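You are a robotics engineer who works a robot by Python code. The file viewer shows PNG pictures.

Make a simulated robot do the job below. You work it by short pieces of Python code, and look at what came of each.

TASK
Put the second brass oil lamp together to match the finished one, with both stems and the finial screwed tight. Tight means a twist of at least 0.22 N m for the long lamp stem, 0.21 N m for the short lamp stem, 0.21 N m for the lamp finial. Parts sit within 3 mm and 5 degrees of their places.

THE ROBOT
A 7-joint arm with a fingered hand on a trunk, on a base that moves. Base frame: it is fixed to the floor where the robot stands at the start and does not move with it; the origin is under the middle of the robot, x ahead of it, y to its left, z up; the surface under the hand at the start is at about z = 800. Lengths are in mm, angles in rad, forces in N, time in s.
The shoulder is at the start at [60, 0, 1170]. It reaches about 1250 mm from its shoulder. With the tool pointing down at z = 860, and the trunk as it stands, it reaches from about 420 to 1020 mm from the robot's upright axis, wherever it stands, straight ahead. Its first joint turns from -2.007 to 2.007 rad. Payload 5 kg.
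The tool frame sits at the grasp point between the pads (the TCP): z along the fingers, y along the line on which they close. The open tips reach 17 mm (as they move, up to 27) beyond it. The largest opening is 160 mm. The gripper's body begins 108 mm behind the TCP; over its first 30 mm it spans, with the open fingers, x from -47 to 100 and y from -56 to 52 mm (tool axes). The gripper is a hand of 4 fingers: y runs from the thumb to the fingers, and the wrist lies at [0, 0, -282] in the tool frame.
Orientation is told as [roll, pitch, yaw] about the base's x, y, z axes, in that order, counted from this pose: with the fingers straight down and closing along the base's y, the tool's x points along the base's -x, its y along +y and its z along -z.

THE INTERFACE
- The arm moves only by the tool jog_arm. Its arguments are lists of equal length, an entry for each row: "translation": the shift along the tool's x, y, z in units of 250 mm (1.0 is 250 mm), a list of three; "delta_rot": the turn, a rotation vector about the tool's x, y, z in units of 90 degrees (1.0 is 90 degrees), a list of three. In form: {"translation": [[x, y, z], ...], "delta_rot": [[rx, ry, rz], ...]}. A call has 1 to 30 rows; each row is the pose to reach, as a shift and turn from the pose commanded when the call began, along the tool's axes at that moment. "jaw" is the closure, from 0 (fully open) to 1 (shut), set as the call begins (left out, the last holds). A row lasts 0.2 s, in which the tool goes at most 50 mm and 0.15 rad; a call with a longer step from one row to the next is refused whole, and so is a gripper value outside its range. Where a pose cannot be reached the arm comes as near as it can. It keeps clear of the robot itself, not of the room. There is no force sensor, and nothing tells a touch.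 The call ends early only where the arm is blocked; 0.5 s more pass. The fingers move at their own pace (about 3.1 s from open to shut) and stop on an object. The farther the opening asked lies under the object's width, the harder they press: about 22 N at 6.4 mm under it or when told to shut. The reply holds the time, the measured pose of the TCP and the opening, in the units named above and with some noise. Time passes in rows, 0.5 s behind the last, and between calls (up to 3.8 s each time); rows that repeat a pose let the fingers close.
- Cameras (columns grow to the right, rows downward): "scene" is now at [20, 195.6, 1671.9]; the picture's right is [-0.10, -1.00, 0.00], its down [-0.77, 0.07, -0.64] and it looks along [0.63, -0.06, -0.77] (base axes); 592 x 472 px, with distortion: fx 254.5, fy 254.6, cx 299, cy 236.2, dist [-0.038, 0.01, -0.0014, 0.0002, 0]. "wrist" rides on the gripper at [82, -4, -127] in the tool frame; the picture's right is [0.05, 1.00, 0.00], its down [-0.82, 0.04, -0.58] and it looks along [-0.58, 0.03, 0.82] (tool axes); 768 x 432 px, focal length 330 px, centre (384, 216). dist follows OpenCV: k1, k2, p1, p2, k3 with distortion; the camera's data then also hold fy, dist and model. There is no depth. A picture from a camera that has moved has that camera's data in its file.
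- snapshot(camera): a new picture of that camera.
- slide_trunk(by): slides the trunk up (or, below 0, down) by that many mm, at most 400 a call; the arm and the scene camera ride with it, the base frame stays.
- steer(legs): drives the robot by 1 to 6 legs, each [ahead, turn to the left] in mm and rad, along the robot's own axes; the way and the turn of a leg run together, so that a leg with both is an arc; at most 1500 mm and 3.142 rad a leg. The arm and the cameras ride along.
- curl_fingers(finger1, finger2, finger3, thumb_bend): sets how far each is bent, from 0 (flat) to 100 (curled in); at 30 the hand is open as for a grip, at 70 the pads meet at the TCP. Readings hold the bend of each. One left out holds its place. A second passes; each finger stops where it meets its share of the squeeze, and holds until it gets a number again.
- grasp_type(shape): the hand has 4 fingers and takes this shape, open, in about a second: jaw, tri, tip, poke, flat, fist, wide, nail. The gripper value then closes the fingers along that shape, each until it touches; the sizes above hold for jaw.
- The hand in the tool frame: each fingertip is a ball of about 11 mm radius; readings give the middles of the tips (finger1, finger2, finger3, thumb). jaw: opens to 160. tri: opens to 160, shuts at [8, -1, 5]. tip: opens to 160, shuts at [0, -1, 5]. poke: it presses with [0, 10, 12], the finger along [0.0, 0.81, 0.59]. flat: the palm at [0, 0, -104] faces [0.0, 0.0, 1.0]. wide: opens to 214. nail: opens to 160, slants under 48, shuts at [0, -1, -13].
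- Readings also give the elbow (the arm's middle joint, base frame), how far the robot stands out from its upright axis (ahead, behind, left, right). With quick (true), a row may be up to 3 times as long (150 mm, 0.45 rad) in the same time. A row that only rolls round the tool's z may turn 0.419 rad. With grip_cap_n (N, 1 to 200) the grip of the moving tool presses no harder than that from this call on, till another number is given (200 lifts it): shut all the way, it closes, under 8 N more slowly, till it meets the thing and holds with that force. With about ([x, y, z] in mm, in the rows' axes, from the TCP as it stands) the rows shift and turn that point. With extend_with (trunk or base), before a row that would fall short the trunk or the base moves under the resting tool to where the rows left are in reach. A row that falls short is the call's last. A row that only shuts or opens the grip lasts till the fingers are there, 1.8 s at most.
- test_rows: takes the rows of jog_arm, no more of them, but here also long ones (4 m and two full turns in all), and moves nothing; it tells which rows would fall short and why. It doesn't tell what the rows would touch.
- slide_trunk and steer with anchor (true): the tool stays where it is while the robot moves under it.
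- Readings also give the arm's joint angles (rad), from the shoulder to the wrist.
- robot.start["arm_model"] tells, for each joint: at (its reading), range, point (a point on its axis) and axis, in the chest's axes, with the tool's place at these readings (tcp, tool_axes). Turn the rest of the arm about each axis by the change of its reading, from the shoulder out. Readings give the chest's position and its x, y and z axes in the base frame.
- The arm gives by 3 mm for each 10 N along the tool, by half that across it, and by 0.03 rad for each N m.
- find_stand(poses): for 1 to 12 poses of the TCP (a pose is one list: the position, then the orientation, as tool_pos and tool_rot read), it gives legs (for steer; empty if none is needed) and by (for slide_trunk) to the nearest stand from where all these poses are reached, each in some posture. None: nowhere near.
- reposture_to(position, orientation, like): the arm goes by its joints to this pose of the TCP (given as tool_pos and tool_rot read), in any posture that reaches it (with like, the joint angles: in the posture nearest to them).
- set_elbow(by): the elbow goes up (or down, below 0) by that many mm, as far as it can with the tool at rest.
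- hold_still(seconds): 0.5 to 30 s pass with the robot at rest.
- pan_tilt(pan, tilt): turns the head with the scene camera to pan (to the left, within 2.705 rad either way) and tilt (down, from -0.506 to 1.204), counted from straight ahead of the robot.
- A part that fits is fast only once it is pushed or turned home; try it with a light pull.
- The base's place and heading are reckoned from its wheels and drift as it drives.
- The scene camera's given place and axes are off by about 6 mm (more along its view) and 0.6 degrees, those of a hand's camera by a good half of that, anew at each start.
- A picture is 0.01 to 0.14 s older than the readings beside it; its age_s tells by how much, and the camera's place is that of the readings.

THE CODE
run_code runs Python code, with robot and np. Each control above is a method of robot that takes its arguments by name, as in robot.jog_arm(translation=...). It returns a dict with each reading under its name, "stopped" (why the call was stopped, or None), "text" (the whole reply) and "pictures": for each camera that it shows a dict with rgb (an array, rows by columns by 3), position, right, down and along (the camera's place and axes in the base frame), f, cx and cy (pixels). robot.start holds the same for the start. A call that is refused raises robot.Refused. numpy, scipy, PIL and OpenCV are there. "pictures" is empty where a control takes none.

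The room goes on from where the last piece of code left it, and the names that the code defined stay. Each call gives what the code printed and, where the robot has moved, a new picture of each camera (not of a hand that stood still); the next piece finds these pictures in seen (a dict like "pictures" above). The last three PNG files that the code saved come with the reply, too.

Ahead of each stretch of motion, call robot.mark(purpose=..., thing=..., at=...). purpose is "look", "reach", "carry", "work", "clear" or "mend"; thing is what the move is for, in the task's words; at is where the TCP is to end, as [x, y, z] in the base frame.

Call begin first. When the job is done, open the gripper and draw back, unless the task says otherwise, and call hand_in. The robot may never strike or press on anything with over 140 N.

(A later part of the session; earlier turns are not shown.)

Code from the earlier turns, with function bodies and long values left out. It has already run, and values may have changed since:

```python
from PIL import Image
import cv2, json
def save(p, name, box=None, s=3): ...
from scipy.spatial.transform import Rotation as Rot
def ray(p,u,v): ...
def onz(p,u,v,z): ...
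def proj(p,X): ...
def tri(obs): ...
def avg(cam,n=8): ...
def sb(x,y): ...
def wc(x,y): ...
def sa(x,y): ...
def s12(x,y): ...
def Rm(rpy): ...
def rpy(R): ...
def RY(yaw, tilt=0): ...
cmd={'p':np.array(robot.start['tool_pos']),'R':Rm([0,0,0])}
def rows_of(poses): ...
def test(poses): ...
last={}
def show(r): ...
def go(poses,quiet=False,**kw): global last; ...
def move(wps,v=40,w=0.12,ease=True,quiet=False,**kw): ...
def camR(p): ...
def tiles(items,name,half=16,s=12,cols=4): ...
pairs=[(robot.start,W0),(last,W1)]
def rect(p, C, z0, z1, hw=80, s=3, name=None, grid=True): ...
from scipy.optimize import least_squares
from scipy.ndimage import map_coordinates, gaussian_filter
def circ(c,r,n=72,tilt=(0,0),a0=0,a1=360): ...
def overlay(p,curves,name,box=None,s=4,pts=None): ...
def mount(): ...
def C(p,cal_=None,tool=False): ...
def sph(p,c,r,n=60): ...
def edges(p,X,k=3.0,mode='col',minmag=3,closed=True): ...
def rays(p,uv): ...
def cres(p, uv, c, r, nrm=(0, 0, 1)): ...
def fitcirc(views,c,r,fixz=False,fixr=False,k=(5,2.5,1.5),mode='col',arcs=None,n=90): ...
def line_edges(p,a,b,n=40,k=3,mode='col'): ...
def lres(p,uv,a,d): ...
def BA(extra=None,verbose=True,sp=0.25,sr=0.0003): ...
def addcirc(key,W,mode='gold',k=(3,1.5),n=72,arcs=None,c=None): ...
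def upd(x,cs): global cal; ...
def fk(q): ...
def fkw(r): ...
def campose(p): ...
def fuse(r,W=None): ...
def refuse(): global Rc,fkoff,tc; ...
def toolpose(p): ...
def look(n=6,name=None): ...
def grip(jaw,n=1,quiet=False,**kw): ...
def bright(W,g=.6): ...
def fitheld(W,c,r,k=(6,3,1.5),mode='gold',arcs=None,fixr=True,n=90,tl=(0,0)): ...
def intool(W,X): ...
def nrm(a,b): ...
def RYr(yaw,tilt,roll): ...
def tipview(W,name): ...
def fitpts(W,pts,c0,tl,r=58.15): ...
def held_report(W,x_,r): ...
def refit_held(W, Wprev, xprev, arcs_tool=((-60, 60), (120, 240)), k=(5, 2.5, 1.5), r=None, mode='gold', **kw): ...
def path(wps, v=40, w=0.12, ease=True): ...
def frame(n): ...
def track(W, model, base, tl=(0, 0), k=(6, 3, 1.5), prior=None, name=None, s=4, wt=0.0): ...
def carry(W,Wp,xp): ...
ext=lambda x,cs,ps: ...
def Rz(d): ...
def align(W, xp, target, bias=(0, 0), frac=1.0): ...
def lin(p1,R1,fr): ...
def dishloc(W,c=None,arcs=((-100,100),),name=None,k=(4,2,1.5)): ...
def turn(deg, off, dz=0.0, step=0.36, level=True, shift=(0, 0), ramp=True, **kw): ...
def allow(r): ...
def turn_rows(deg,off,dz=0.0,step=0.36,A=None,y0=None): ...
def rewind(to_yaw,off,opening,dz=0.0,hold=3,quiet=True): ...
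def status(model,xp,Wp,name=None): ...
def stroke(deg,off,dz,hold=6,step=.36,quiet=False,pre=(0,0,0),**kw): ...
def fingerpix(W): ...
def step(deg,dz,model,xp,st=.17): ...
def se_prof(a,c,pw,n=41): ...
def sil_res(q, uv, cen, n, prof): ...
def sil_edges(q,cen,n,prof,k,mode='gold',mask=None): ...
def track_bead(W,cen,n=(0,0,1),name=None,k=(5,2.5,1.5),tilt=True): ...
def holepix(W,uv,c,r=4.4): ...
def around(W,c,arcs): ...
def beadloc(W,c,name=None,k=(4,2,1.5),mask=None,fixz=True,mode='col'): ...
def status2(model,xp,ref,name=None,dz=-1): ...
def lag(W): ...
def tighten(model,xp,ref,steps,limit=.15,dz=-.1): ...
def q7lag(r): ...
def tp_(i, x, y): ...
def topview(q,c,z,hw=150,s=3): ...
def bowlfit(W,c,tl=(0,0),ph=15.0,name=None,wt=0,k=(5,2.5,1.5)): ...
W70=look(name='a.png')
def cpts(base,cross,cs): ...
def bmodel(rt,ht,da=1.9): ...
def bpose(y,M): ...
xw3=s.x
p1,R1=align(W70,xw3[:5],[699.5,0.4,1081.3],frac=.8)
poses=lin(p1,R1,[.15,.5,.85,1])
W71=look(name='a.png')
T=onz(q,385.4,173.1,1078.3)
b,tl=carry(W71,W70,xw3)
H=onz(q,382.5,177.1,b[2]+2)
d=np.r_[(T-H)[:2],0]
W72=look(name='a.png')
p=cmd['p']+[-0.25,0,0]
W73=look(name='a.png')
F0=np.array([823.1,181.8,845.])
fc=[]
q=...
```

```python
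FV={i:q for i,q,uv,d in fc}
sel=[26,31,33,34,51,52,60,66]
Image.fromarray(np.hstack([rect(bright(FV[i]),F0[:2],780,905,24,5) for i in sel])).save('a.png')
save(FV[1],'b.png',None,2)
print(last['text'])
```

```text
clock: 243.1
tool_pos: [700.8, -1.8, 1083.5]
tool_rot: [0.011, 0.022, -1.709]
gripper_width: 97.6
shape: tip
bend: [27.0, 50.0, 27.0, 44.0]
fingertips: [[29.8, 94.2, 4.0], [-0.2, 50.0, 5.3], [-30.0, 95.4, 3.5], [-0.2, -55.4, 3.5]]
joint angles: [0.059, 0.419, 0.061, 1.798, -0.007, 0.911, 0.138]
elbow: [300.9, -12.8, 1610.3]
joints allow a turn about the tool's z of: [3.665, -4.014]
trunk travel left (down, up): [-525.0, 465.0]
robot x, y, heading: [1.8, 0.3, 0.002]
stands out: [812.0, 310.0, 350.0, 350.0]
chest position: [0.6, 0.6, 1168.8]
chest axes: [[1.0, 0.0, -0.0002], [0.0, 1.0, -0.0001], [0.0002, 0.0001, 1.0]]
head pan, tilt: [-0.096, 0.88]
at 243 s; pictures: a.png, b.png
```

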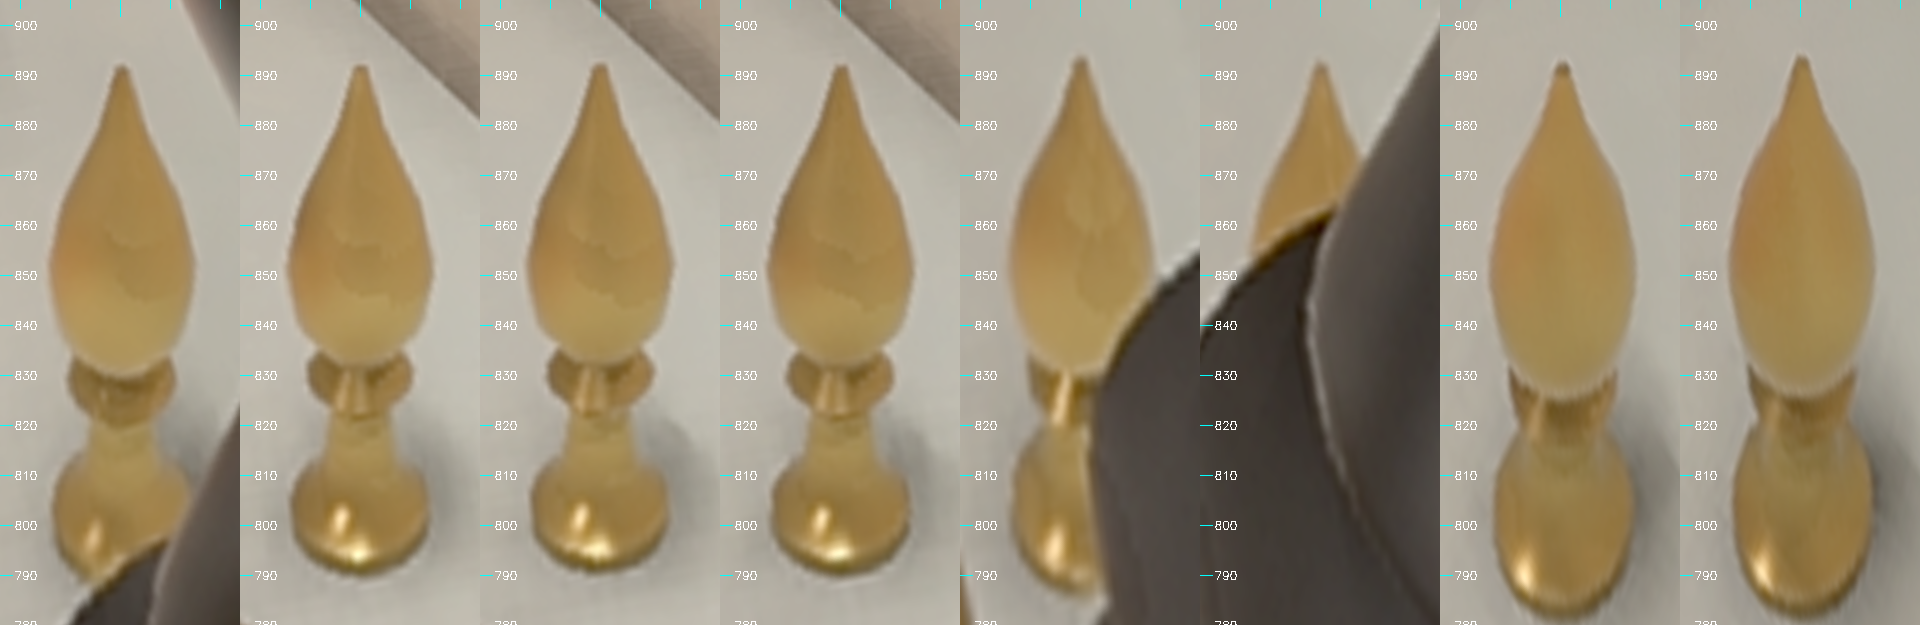

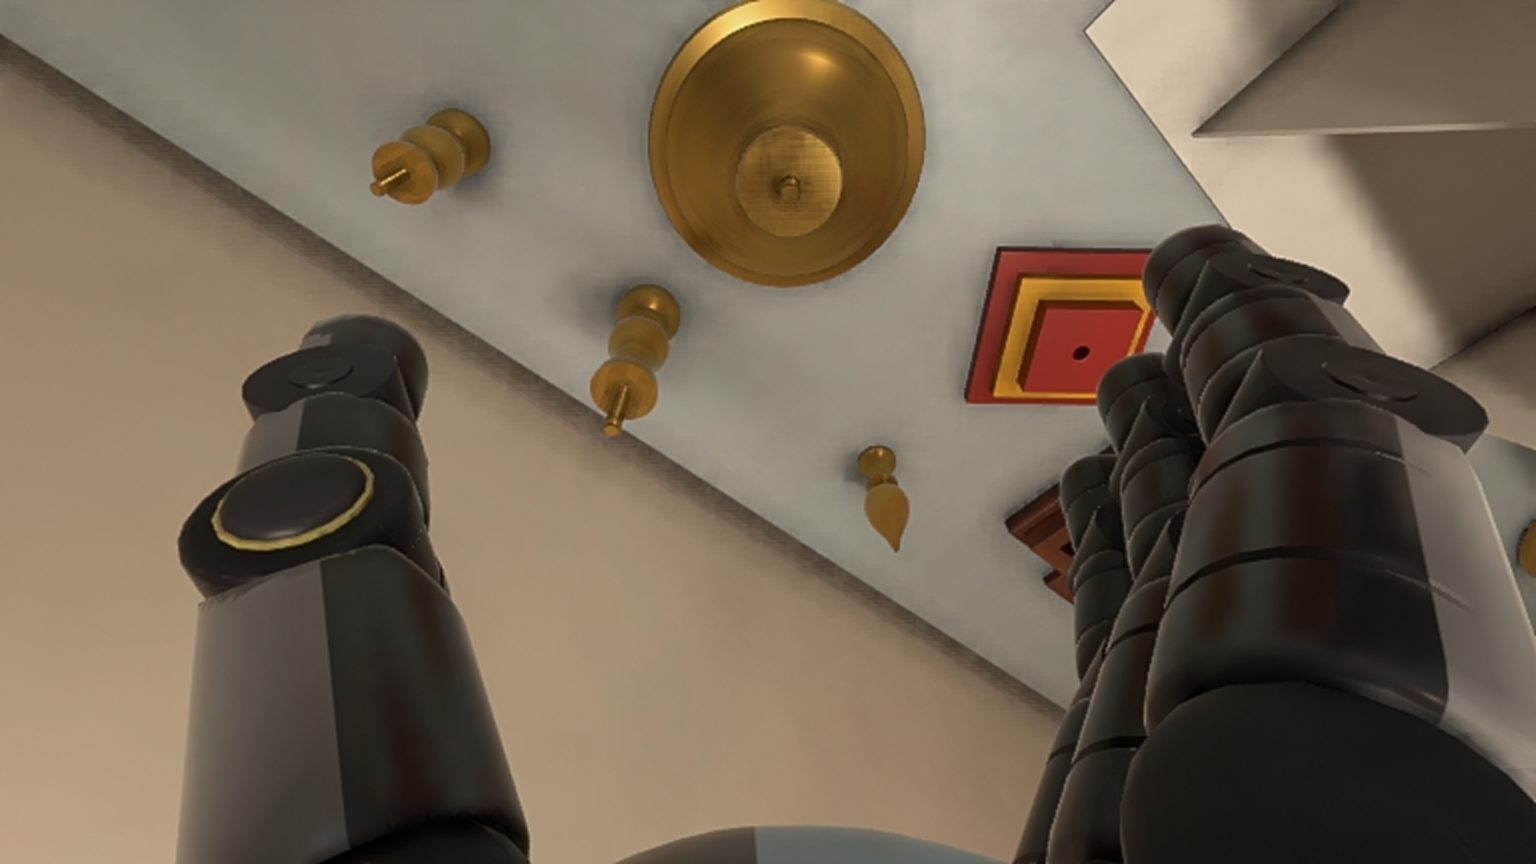

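```python
print('shrine base corner',onz(FV[1],502.5,261,815),onz(FV[1],522,290,830))
yawF=8
p=cmd['p'].copy()
hov=F0.copy(); hov[2]=905; hov[:2]+=(RY(yawF)@np.array([0,1.0,0]))[:2]
wps=[(p+[0,0,45],-96,0),([730,90,1125],-58,0),([795,170,1040],-14,0),(hov,yawF,0)]
poses,y=path(wps,v=42,w=.135); print(len(poses),test(poses)['text'])
HP=np.array([[x,yy,z] for x in(-50,50) for yy,z in((135,-14),(110,-60),(-80,-50),(-80,0))]+[[110,yy,z] for yy in(-30,30) for z in(-110,-150)]+[[-50,yy,-140] for yy in(-56,56)]+[[0,-60,17],[0,60,17]],float)
def clr(poses):
    for pp,R in poses:
        X=pp+HP@R.T; rr=np.hypot(X[:,0]-700,X[:,1]); dl=np.hypot(np.maximum(rr-65,0),np.maximum(X[:,2]-1088,0))
        print(pp.round(),round(np.degrees(rpy(R)[2])),'xmax %.0f lamp %.0f'%(X[:,0].max(),dl.min()))
clr(poses)
```

```text
shrine base corner [799.59 291.18 815.  ] [814.89 347.89 830.  ]
17 every row is in reach
fingertips at the last pose, as now bent (base frame): [[779.0, 273.0, 900.0], [815.0, 234.0, 899.0], [839.0, 282.0, 901.0], [830.0, 128.0, 901.0]]
[ 700.   -3. 1104.] -97 xmax 841 lamp 0
[ 701.    0. 1129.] -93 xmax 839 lamp 24
[ 706.   18. 1129.] -86 xmax 844 lamp 24
[ 712.   37. 1128.] -79 xmax 854 lamp 23
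[ 718.   57. 1127.] -71 xmax 862 lamp 22
[ 724.   76. 1126.] -64 xmax 867 lamp 21
[ 731.   92. 1125.] -57 xmax 872 lamp 20
[ 740.  108. 1120.] -50 xmax 875 lamp 15
[ 751.  124. 1110.] -42 xmax 878 lamp 16
[ 762.  139. 1096.] -35 xmax 881 lamp 11
[ 774.  152. 1079.] -28 xmax 881 lamp 35
[ 786.  163. 1059.] -20 xmax 880 lamp 41
[ 796.  171. 1036.] -13 xmax 875 lamp 43
[ 806.  177. 1003.] -6 xmax 869 lamp 48
[814. 180. 964.] 0 xmax 864 lamp 54
[820. 182. 925.] 6 xmax 877 lamp 60
[823. 183. 905.] 8 xmax 884 lamp 63
at 243 s; pictures: scene, wrist
```

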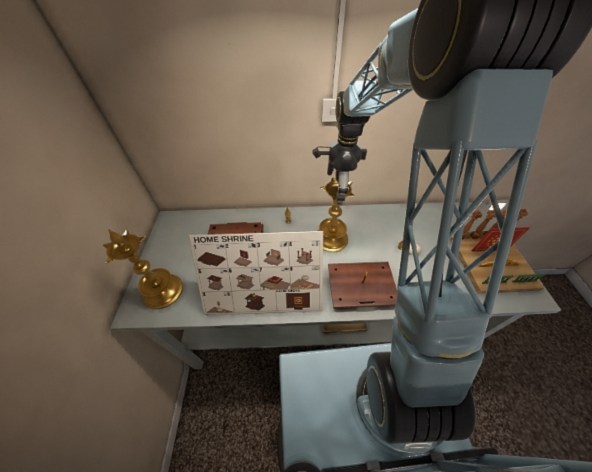

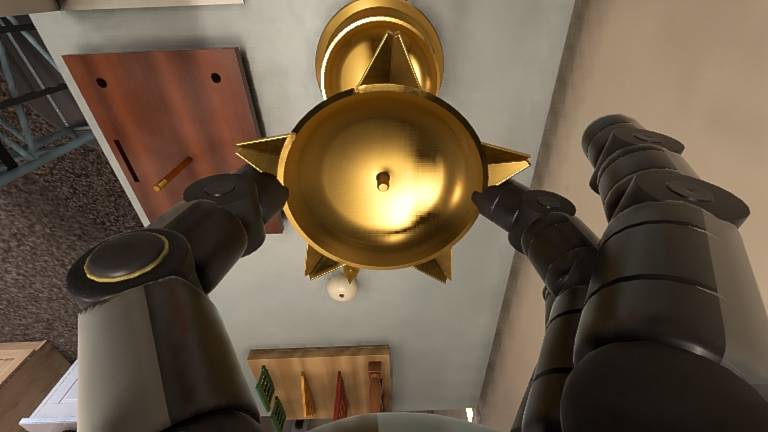

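```python
p=cmd['p'].copy(); R_=cmd['R'].copy()
robot.mark(purpose='clear',thing='spouted lamp bowl',at=list(map(float,p+[0,0,48])))
r=go([(p,R_)]*4+[(p+[0,0,16],R_),(p+[0,0,48],R_)],jaw=1-116/160,grip_cap_n=200)
W74=look(4,name='b.png')
robot.mark(purpose='reach',thing='lamp finial',at=[823,182,856])
wps=[([735,100,1132],-56,0),([797,170,1045],-14,0),(hov,yawF,0)]
r=move(wps,v=42,w=.135,jaw=1-54/160)
W75=look(name='a.png')
rect(bright(C(W75)),F0[:2],770,910,30,7,'c.png');
```

```text
stopped None | t 246.3 pos [699.0, -2.4, 1132.7] rot [  0.74   1.26 -97.92] w 116.5 bend [7.0, 41.0, 1.0, 41.0]
  q [0.059, 0.372, 0.061, 1.756, -0.003, 1.002, 0.138] elbow [280.2, -12.4, 1621.2] chest [0.7, 0.5, 1168.8] | cmd [ 700.48   -3.38 1132.11] [  0.6    1.24 -97.79]
fused [ 699.35   -1.63 1131.18] [  0.63   1.23 -97.9 ] -cmd [-1.13  1.75 -0.93]
stopped None | t 250.0 pos [822.4, 182.5, 904.9] rot [ 0.11 -0.11  8.08] w 53.8 bend [2.0, 56.0, 2.0, 57.0]
  q [0.007, 0.906, 0.393, 1.426, -0.401, 0.887, -1.208] elbow [478.0, 12.4, 1446.8] chest [0.4, 0.7, 1168.8] | cmd [822.96 182.79 905.  ] [0. 0. 8.]
fused [821.91 182.9  904.38] [-0.04 -0.14  8.09] -cmd [-1.05  0.11 -0.62]
at 250 s; pictures: scene, wrist, b.png, a.png, c.png
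```

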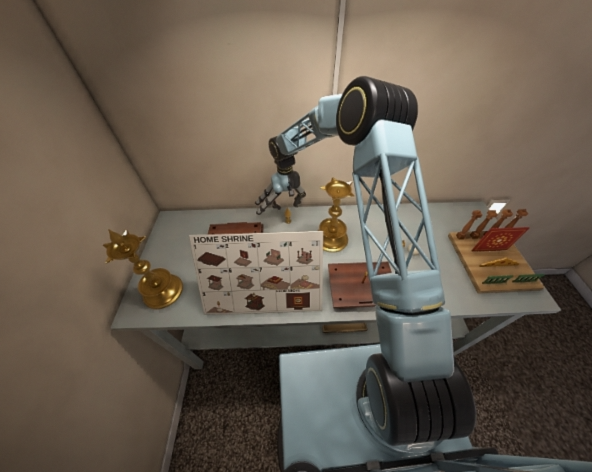

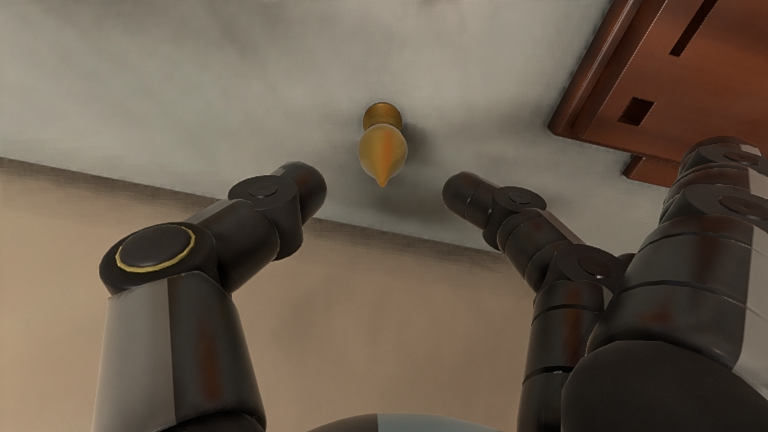

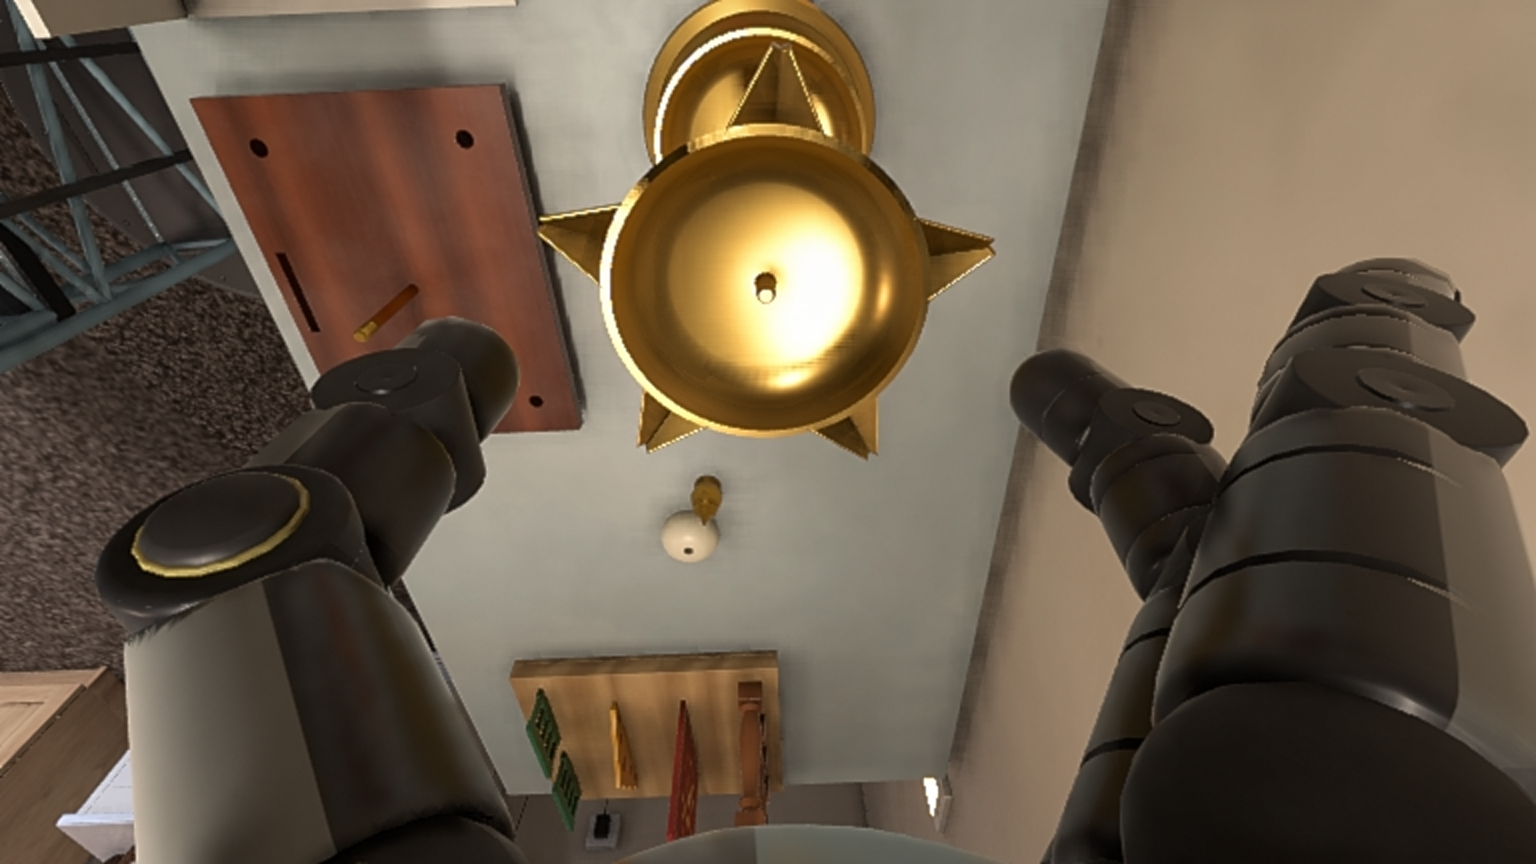

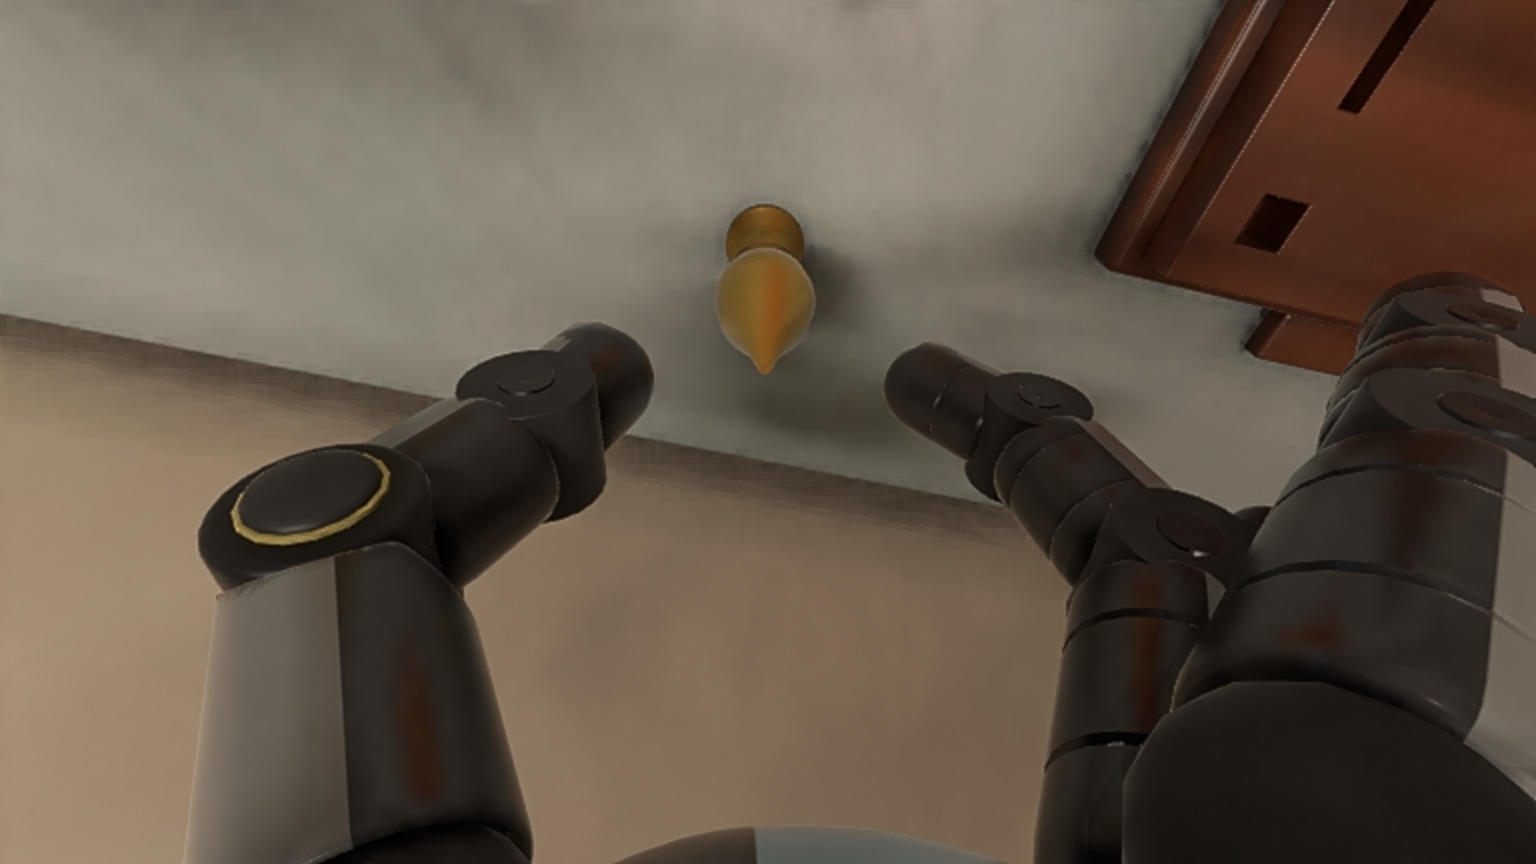

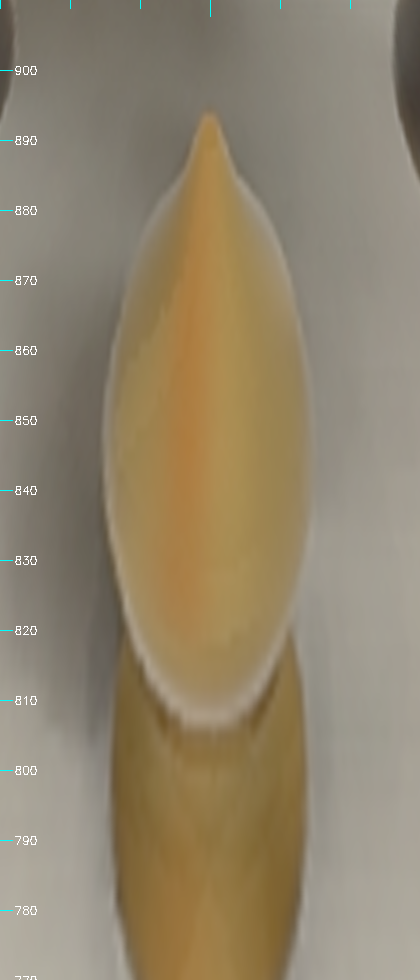

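```python
NB=np.linspace(0,2*np.pi,180,endpoint=False); NN=np.stack([np.cos(NB),np.sin(NB)],1); AA=np.linspace(0,2*np.pi,64,endpoint=False)
def rings(q,x,prof):
    M=Rot.from_rotvec([x[3],x[4],0]).as_matrix()
    return [proj(q,np.stack([r*np.cos(AA),r*np.sin(AA),0*AA+h],1)@M.T+x[:3]) for h,r in prof]
def lathe_res(q,uv,x,prof):
    Hs=[(P@NN.T).max(0) for P in rings(q,x,prof)]; U=uv@NN.T
    return np.min([(U-np.maximum(a,b)).max(1) for a,b in zip(Hs[:-1],Hs[1:])],0)
def lathe_contour(q,x,prof,S=8,step=1.5):
    Rs=rings(q,x,prof); lo=np.vstack(Rs).min(0)-3; hi=np.vstack(Rs).max(0)+3
    im=np.zeros((int((hi[1]-lo[1])*S),int((hi[0]-lo[0])*S)),np.uint8)
    for a,b in zip(Rs[:-1],Rs[1:]): cv2.fillConvexPoly(im,cv2.convexHull(((np.vstack([a,b])-lo)*S).round().astype(np.int32)),255)
    c=max(cv2.findContours(im,cv2.RETR_EXTERNAL,cv2.CHAIN_APPROX_NONE)[0],key=len)[:,0,:]/S+lo
    c=gaussian_filter(c,(4,0),mode='wrap'); return c[::int(step*S)]
def lathe_edges(q,x,prof,k,mode='gold',mask=None):
    c=lathe_contour(q,x,prof); X=q['position']+rays(q,c)*100
    E=edges(q,X,k,mode); return (E if mask is None else E[mask(E)]),X
PF=np.array([(0,13.9),(3,13.9),(7,11),(12,7),(22,6.5),(29.5,10.6),(34,6),(41,11.5),(51,14.5),(62.5,12),(79,5),(91,1.2)],float)
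views=[FV[31],FV[33],FV[34],C(W75),FV[60],FV[66]]
xf=np.array([823.1,181.8,800.55,0,0]); PF0=PF.copy(); offs=np.zeros((len(views),3))
for kk in (3,2,1.5):
    Es=[lathe_edges(q,xf+np.r_[o,0,0],PF,kk)[0] for q,o in zip(views,offs)]
    def f(y):
        P=y[2:2+PF.size].reshape(-1,2); O=y[2+PF.size:].reshape(-1,3)
        return np.r_[np.concatenate([lathe_res(q,E,np.r_[y[0]+o[0],y[1]+o[1],800.55+o[2],0,0],P) for q,E,o in zip(views,Es,O)]),(P-PF0).ravel()*.15,P[0,0]*10,O.ravel()*.7]
    s=least_squares(f,np.r_[xf[:2],PF.ravel(),offs.ravel()],loss='soft_l1',f_scale=.3,max_nfev=12,diff_step=None); xf[:2]=s.x[:2]; PF=s.x[2:2+PF.size].reshape(-1,2); offs=s.x[2+PF.size:].reshape(-1,3)
print(xf,PF.round(1).tolist(),offs,np.median(np.abs(s.fun)))
ims=[overlay(bright(q),[lathe_edges(q,xf+np.r_[o,0,0],PF,1)[1]],None,s=7,pts=E) for q,E,o in zip(views,Es,offs)]
Image.fromarray(np.hstack([cv2.copyMakeBorder(i,0,900-i.shape[0],0,0,cv2.BORDER_CONSTANT) for i in ims[1:5]])).save('a.png')
print(intool(W75,xf[:3]+offs[3]+[0,0,51]))
```

```text
[823.91 182.82 800.55   0.     0.  ] [[0.0, 13.5], [2.6, 13.7], [4.9, 10.7], [11.6, 6.9], [23.0, 5.3], [28.6, 10.2], [33.3, 6.8], [42.0, 12.5], [49.6, 14.1], [58.8, 12.6], [77.6, 4.4], [89.1, 1.1]] [[ 0.1   0.57  0.06]
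 [ 0.28  1.03 -0.01]
 [ 0.07  0.3   0.09]
 [-0.03 -0.75 -1.23]
 [-0.13 -0.53  0.09]
 [-0.28 -0.36  1.34]] 0.11026043299414567
[-1.7  -1.07 54.07]
at 250 s; pictures: none, as the robot has not moved
```

```python
print([i.shape for i in ims])
Image.fromarray(np.hstack([cv2.copyMakeBorder(i,0,max(0,900-i.shape[0]),0,0,cv2.BORDER_CONSTANT)[:900] for i in ims[1:5]])).save('fin.png')
import os; print(os.getcwd(),os.listdir('.')[:30])
```

```text
[(812, 448, 3), (826, 448, 3), (819, 448, 3), (784, 539, 3), (553, 644, 3), (525, 721, 3)]
/workdir/runs/start0 ['now.json', '.link', '.new', 'a.png', '.mark', 'c.png', 's.png', '.shown', 'fin.png', 'printed.txt', 'pics', 'b.png']
at 250 s; pictures: none, as the robot has not moved
```

View /workdir/runs/start0/fin.png

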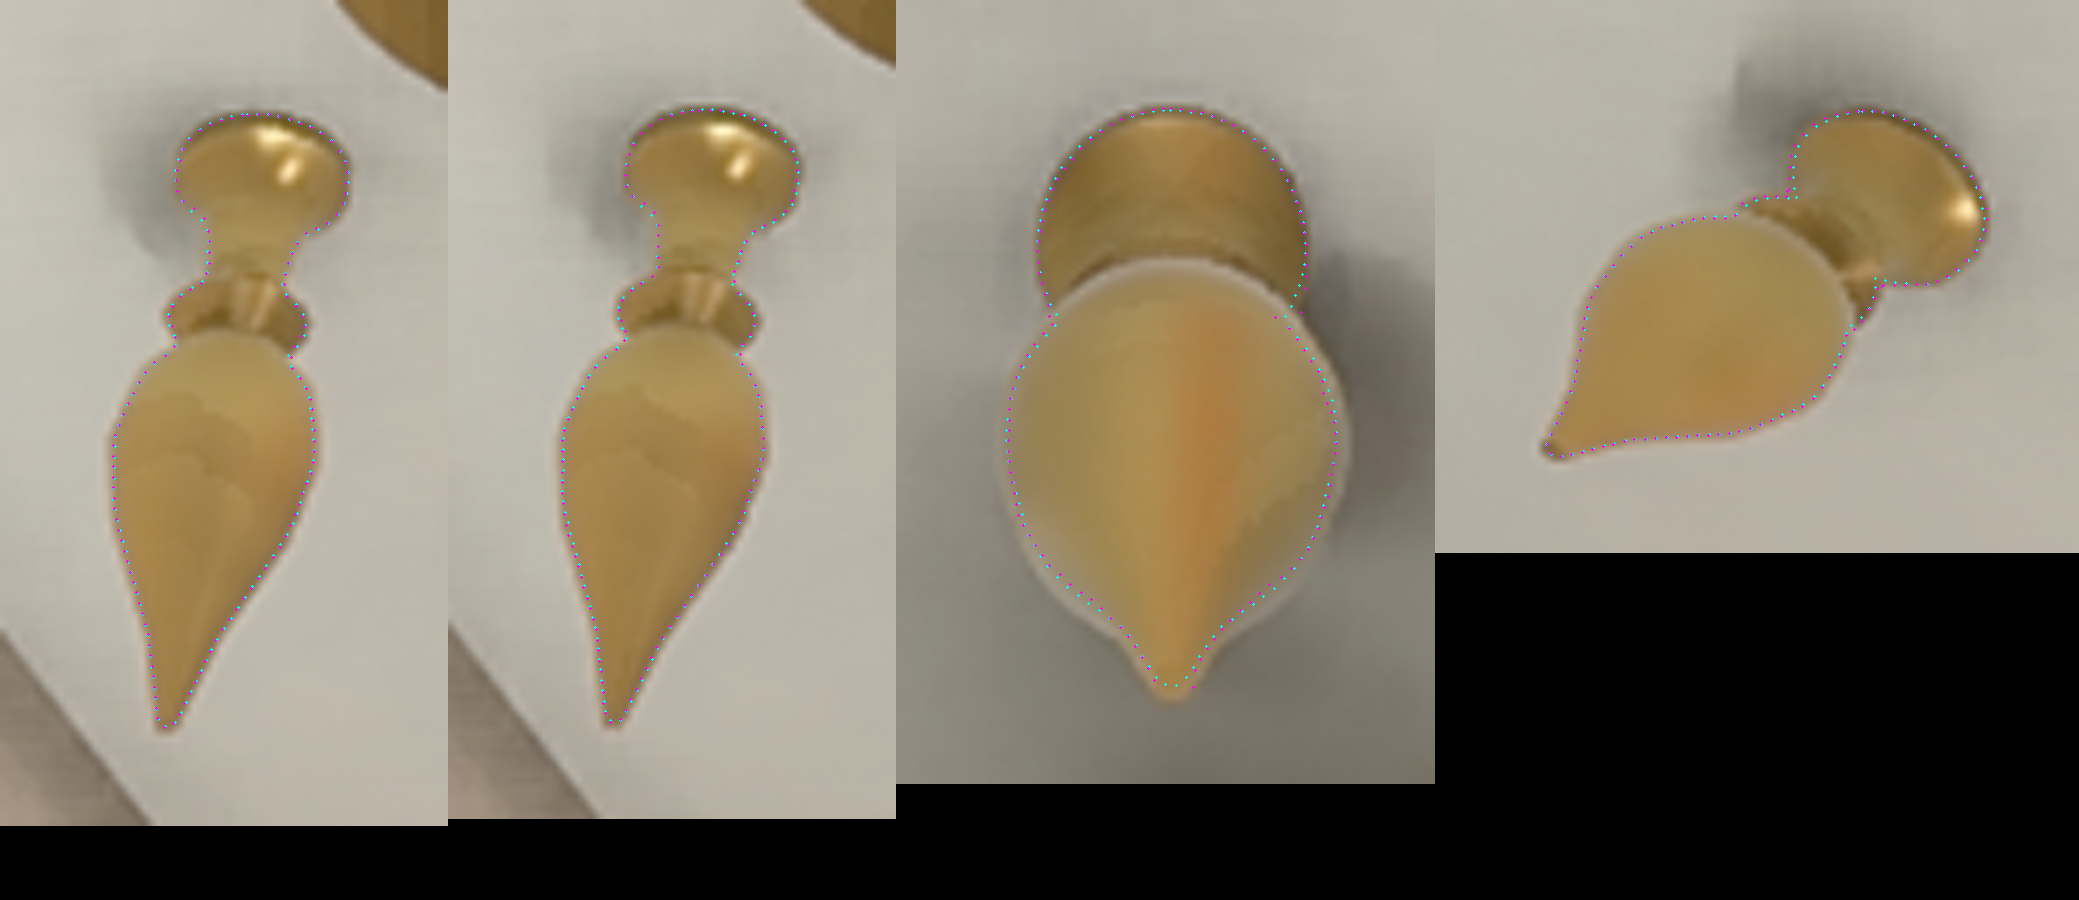

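```python
FN=np.array([823.6,182.15,800.55]); cur=intool(W75,FN+[0,0,50]); print(cur)
p=cmd['p']+W75['Rt']@np.array([cur[0]+.3,cur[1]+1.0,0]); p[2]=856.2
r=go(lin(p,cmd['R'],[.25,.65,.9,1]),quiet=True,jaw=1-42/160)
W76=look(4)
def ftrack(W,x0,k=(4,2,1.5),name=None,wt=0,mode='gold',mask=None,fixz=0,prof=None,s=6):
    q=C(W); x=np.array(x0,float); P=PF if prof is None else prof
    for kk in k:
        E,X=lathe_edges(q,x,P,kk,mode,mask)
        f=lambda y: np.r_[lathe_res(q,E,y,P)-y[5],(y[3:5]-x0[3:5])*wt,(y[2]-x0[2])*max(fixz,.01),y[5]*.3]
        sol=least_squares(f,np.r_[x[:5],0],loss='soft_l1',f_scale=.3,x_scale=[1,1,1,.02,.02,1],max_nfev=30); x=sol.x[:5]
    n=nrm(*x[3:5]); print('fin base',x[:3],'lean',np.degrees(n[:2]),'| tool',intool(W,x[:3]),np.degrees((W['Rt'].T@n)[:2]),'bud',intool(W,x[:3]+50*n),'res %.2f grow %.2f n %d'%(np.median(np.abs(sol.fun)),sol.x[5],len(E)))
    if name: overlay(bright(q),[lathe_edges(q,x,P,1)[1]],name,s=s,pts=E)
    return x
xf1=ftrack(W76,np.r_[FN,0,0],wt=1000,fixz=2,name='b.png')
```

```text
[-1.43 -0.95 53.84]
fused [822.75 184.42 855.67] [ 0.03 -0.16  7.95] -cmd [-1.33  1.41 -0.53]
fin base [823.52 182.37 800.63] lean [ 0.02 -0.01] | tool [-0.33 -2.17 55.05] [-0.18  0.03] bud [-0.49 -2.15  5.05] res 0.24 grow 0.20 n 160
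at 251 s; pictures: scene, wrist, b.png
```

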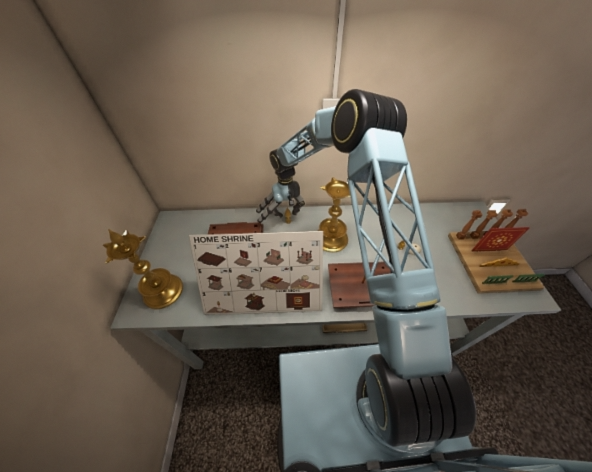

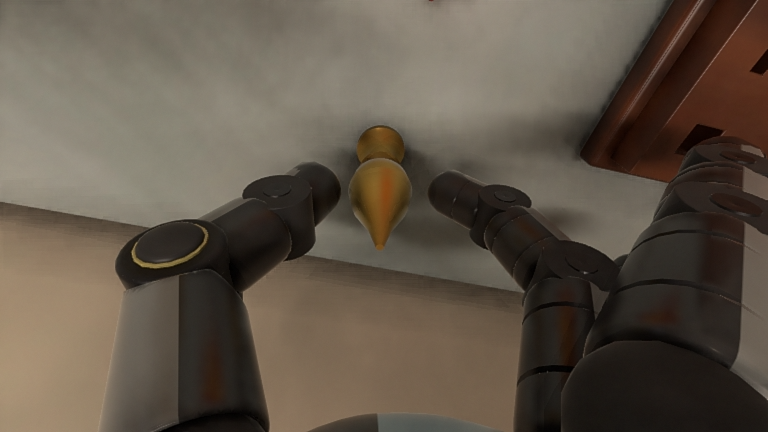

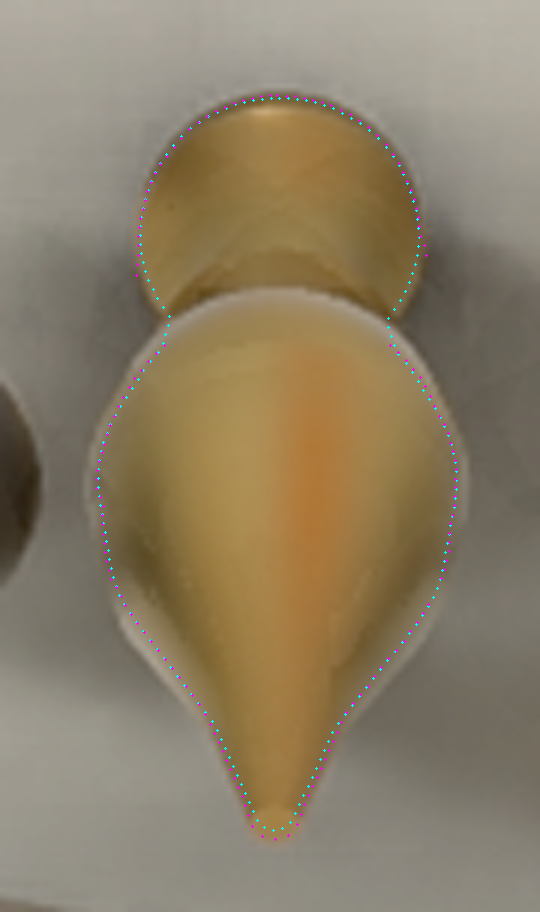

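```python
p=cmd['p']+cmd['R']@np.array([0,-1.1,0])
r=go([(p,cmd['R'])]*4,jaw=1.0)
W77=look(name='a.png')
# true outline (colour edges) from the two close upright views
views=[C(W75),C(W76),FV[33],FV[34],FV[31]]; xs_=[np.r_[FN,0,0],xf1,np.r_[xf[:3]+offs[1],0,0],np.r_[xf[:3]+offs[2],0,0],np.r_[xf[:3]+offs[0],0,0]]
PG=PF+[0,.55]; PG[-1,0]+=.8; PG0=PG.copy(); O=np.zeros((5,3))
for kk in (2,1.5):
    Es=[lathe_edges(q,x+np.r_[o,0,0],PG,kk,'col')[0] for q,x,o in zip(views,xs_,O)]
    f=lambda y: np.r_[np.concatenate([lathe_res(q,E,x+np.r_[o,0,0],y[:PG.size].reshape(-1,2)) for q,E,x,o in zip(views,Es,xs_,y[PG.size:].reshape(-1,3))]),(y[:PG.size]-PG0.ravel())*.3,y[0]*10,y[PG.size:]*1.0]
    s=least_squares(f,np.r_[PG.ravel(),O.ravel()],loss='soft_l1',f_scale=.3,max_nfev=12); PG=s.x[:PG.size].reshape(-1,2); O=s.x[PG.size:].reshape(-1,3)
print(PG.round(1).tolist(),O,np.median(np.abs(s.fun)))
mk=lambda E:(E[:,1]<168)|(E[:,1]>208)
xf1=ftrack(W76,xf1,k=(2,1.5),mode='col',prof=PG,mask=mk)
xf2=ftrack(W77,np.r_[xf1[:3],0,0],k=(5,2.5,1.5),mode='col',prof=PG,mask=mk,name='b.png')
```

```text
stopped None | t 253.4 pos [823.5, 184.5, 856.6] rot [ 0.11 -0.17  7.96] w 24.5 bend [23.0, 65.0, 23.0, 64.0]
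  q [-0.007, 0.969, 0.372, 1.419, -0.419, 0.829, -1.196] elbow [493.7, 18.3, 1418.7] chest [0.6, 0.7, 1168.8] | cmd [824.23 181.91 856.2 ] [0. 0. 8.]
fused [823.58 184.06 855.94] [ 0.01 -0.18  7.97] -cmd [-0.65  2.15 -0.26]
[[-0.0, 13.9], [3.7, 13.9], [4.5, 10.5], [13.1, 7.2], [23.0, 5.8], [29.1, 10.7], [33.4, 7.2], [42.7, 13.6], [50.1, 14.9], [62.7, 12.2], [77.5, 5.1], [90.0, 1.4]] [[-0.16 -0.01  0.24]
 [-0.29 -0.03  0.2 ]
 [-0.09 -0.03 -0.37]
 [-0.14 -0.1  -0.35]
 [-0.06 -0.04 -0.43]] 0.11120454627504728
fin base [822.56 182.28 802.72] lean [-0.58 -0.18] | tool [ 0.63 -2.12 52.95] [ 0.44 -0.06] bud [ 1.01 -2.17  2.95] res 0.07 grow -0.17 n 122
fin base [822.56 183.95 803.  ] lean [-0.47 -0.33] | tool [ 1.19  0.03 52.94] [ 0.34 -0.25] bud [ 1.48 -0.19  2.94] res 0.09 grow -0.04 n 118
at 253 s; pictures: scene, wrist, a.png, b.png
```

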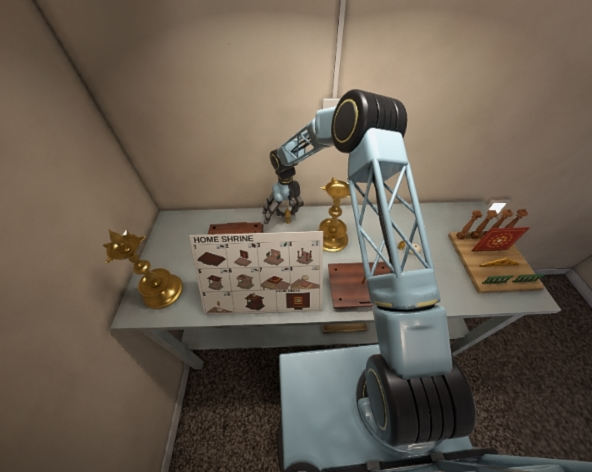

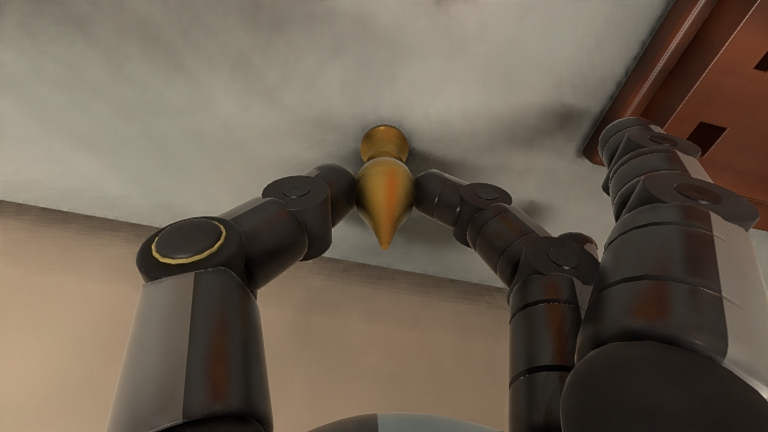

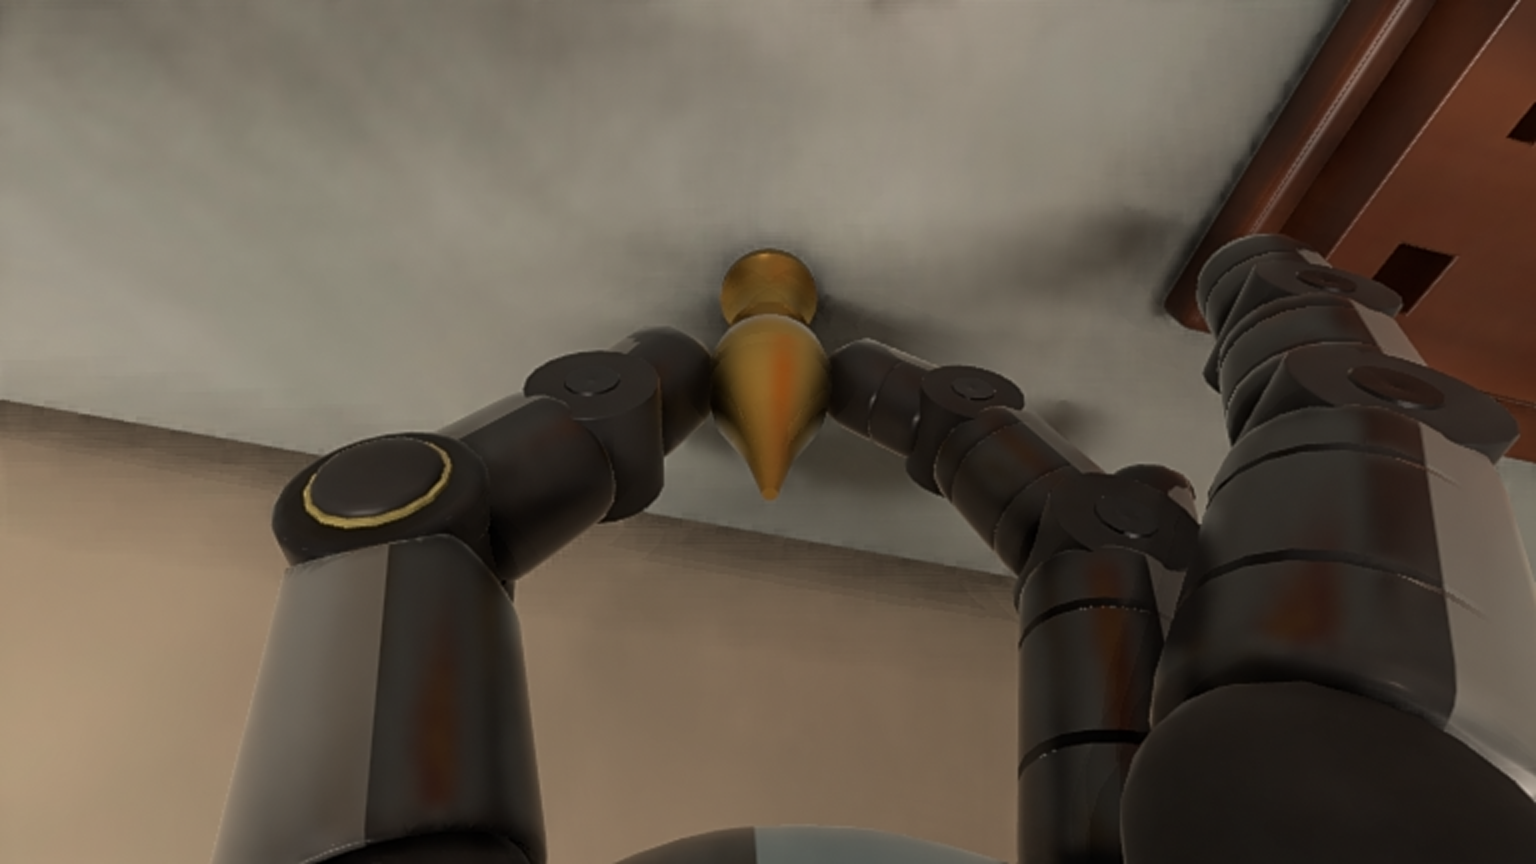

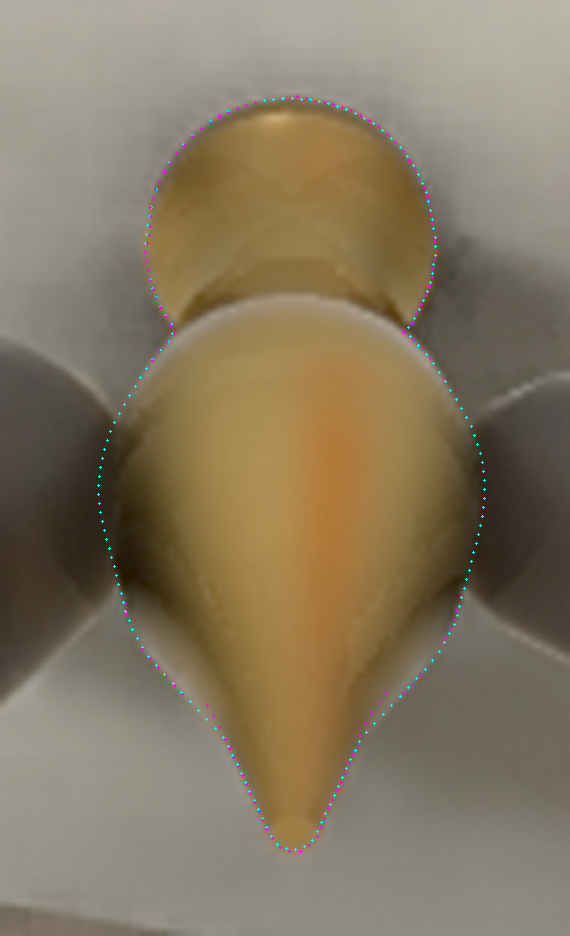

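```python
def ftrack(W,x0,k=(4,2,1.5),name=None,wt=0,mode='col',mask=mk,fixz=0,prof=None,s=6,zt=None):
    q=C(W); x=np.array(x0,float); P=PG if prof is None else prof
    for kk in k:
        E,X=lathe_edges(q,x,P,kk,mode,mask)
        f=lambda y: np.r_[lathe_res(q,E,y,P)-y[5],(y[3:5]-x0[3:5])*wt,(y[2]-x0[2])*max(fixz,.01),y[5]*3]
        sol=least_squares(f,np.r_[x[:5],0],loss='soft_l1',f_scale=.3,x_scale=[1,1,1,.02,.02,1],max_nfev=30); x=sol.x[:5]
    n=nrm(*x[3:5]); print('fin base',x[:3],'lean',np.degrees(n[:2]),'| tool',intool(W,x[:3]),np.degrees((W['Rt'].T@n)[:2]),'bud',intool(W,x[:3]+50*n),'res %.2f grow %.2f n %d'%(np.median(np.abs(sol.fun)),sol.x[5],len(E)))
    if name: overlay(bright(q),[lathe_edges(q,x,P,1)[1]],name,s=s,pts=E)
    return x
ftrack(W76,np.r_[xf1[:2]+[1,0],800.55,0,0],fixz=30); xf2=ftrack(W77,np.r_[xf2[:2]+[1,0],800.55,0,0],fixz=30)
q=C(W74); save(W74,'b.png',box=(362,124,404,164),s=20)
HP=np.array([[x,yy,z] for x in(-45,45) for yy,z in((112,14),(100,-60),(-70,-50),(-60,-10))]+[[110,yy,z] for yy in(-30,30) for z in(-110,-150)]+[[-50,yy,-140] for yy in(-56,56)]+[[0,-35,17],[0,35,17]]+[[14*np.cos(a),14*np.sin(a),55.5] for a in np.arange(8)*np.pi/4],float)
pl=np.array([699.8,0.3,0])-RY(100)@np.array([20,0,0]); pl[2]=1140
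wps=[([824,181,900],10,0),([795,150,1090],45,0),([735,75,1163],80,0),([pl[0]+4,pl[1]+8,1160],97,0),(pl,100,0)]
poses,y=path(wps,v=40,w=.135); print(len(poses),test(poses)['text']); clr(poses)
```

```text
fin base [823.49 182.45 800.55] lean [-0.09 -0.11] | tool [-0.31 -2.08 55.12] [-0.05 -0.06] bud [-0.35 -2.14  5.12] res 0.11 grow 0.15 n 121
fin base [823.6  184.16 800.55] lean [ 0.02 -0.22] | tool [ 0.13  0.09 55.39] [-0.17 -0.21] bud [-0.01 -0.1   5.39] res 0.11 grow 0.32 n 120
15 every row is in reach
fingertips at the last pose, as now bent (base frame): [[603.0, -26.0, 1137.0], [674.0, 17.0, 1134.0], [593.0, 33.0, 1137.0], [719.0, 25.0, 1136.0]]
[824. 182. 876.] 9 xmax 882 lamp 72
[824. 180. 915.] 11 xmax 884 lamp 66
[821. 177. 954.] 16 xmax 884 lamp 56
[816. 172. 992.] 22 xmax 884 lamp 44
[ 810.  166. 1030.] 30 xmax 884 lamp 58
[ 803.  159. 1062.] 37 xmax 881 lamp 68
[ 795.  150. 1089.] 45 xmax 877 lamp 66
[ 785.  139. 1112.] 52 xmax 868 lamp 69
[ 773.  124. 1133.] 60 xmax 856 lamp 65
[ 759.  106. 1150.] 67 xmax 841 lamp 43
[ 745.   87. 1161.] 75 xmax 824 lamp 26
[ 730.   68. 1163.] 83 xmax 805 lamp 19
[ 714.   47. 1162.] 90 xmax 784 lamp 19
[ 699.   26. 1158.] 98 xmax 775 lamp 15
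[ 696.   20. 1140.] 100 xmax 773 lamp 0
at 253 s; pictures: scene, wrist, b.png
```

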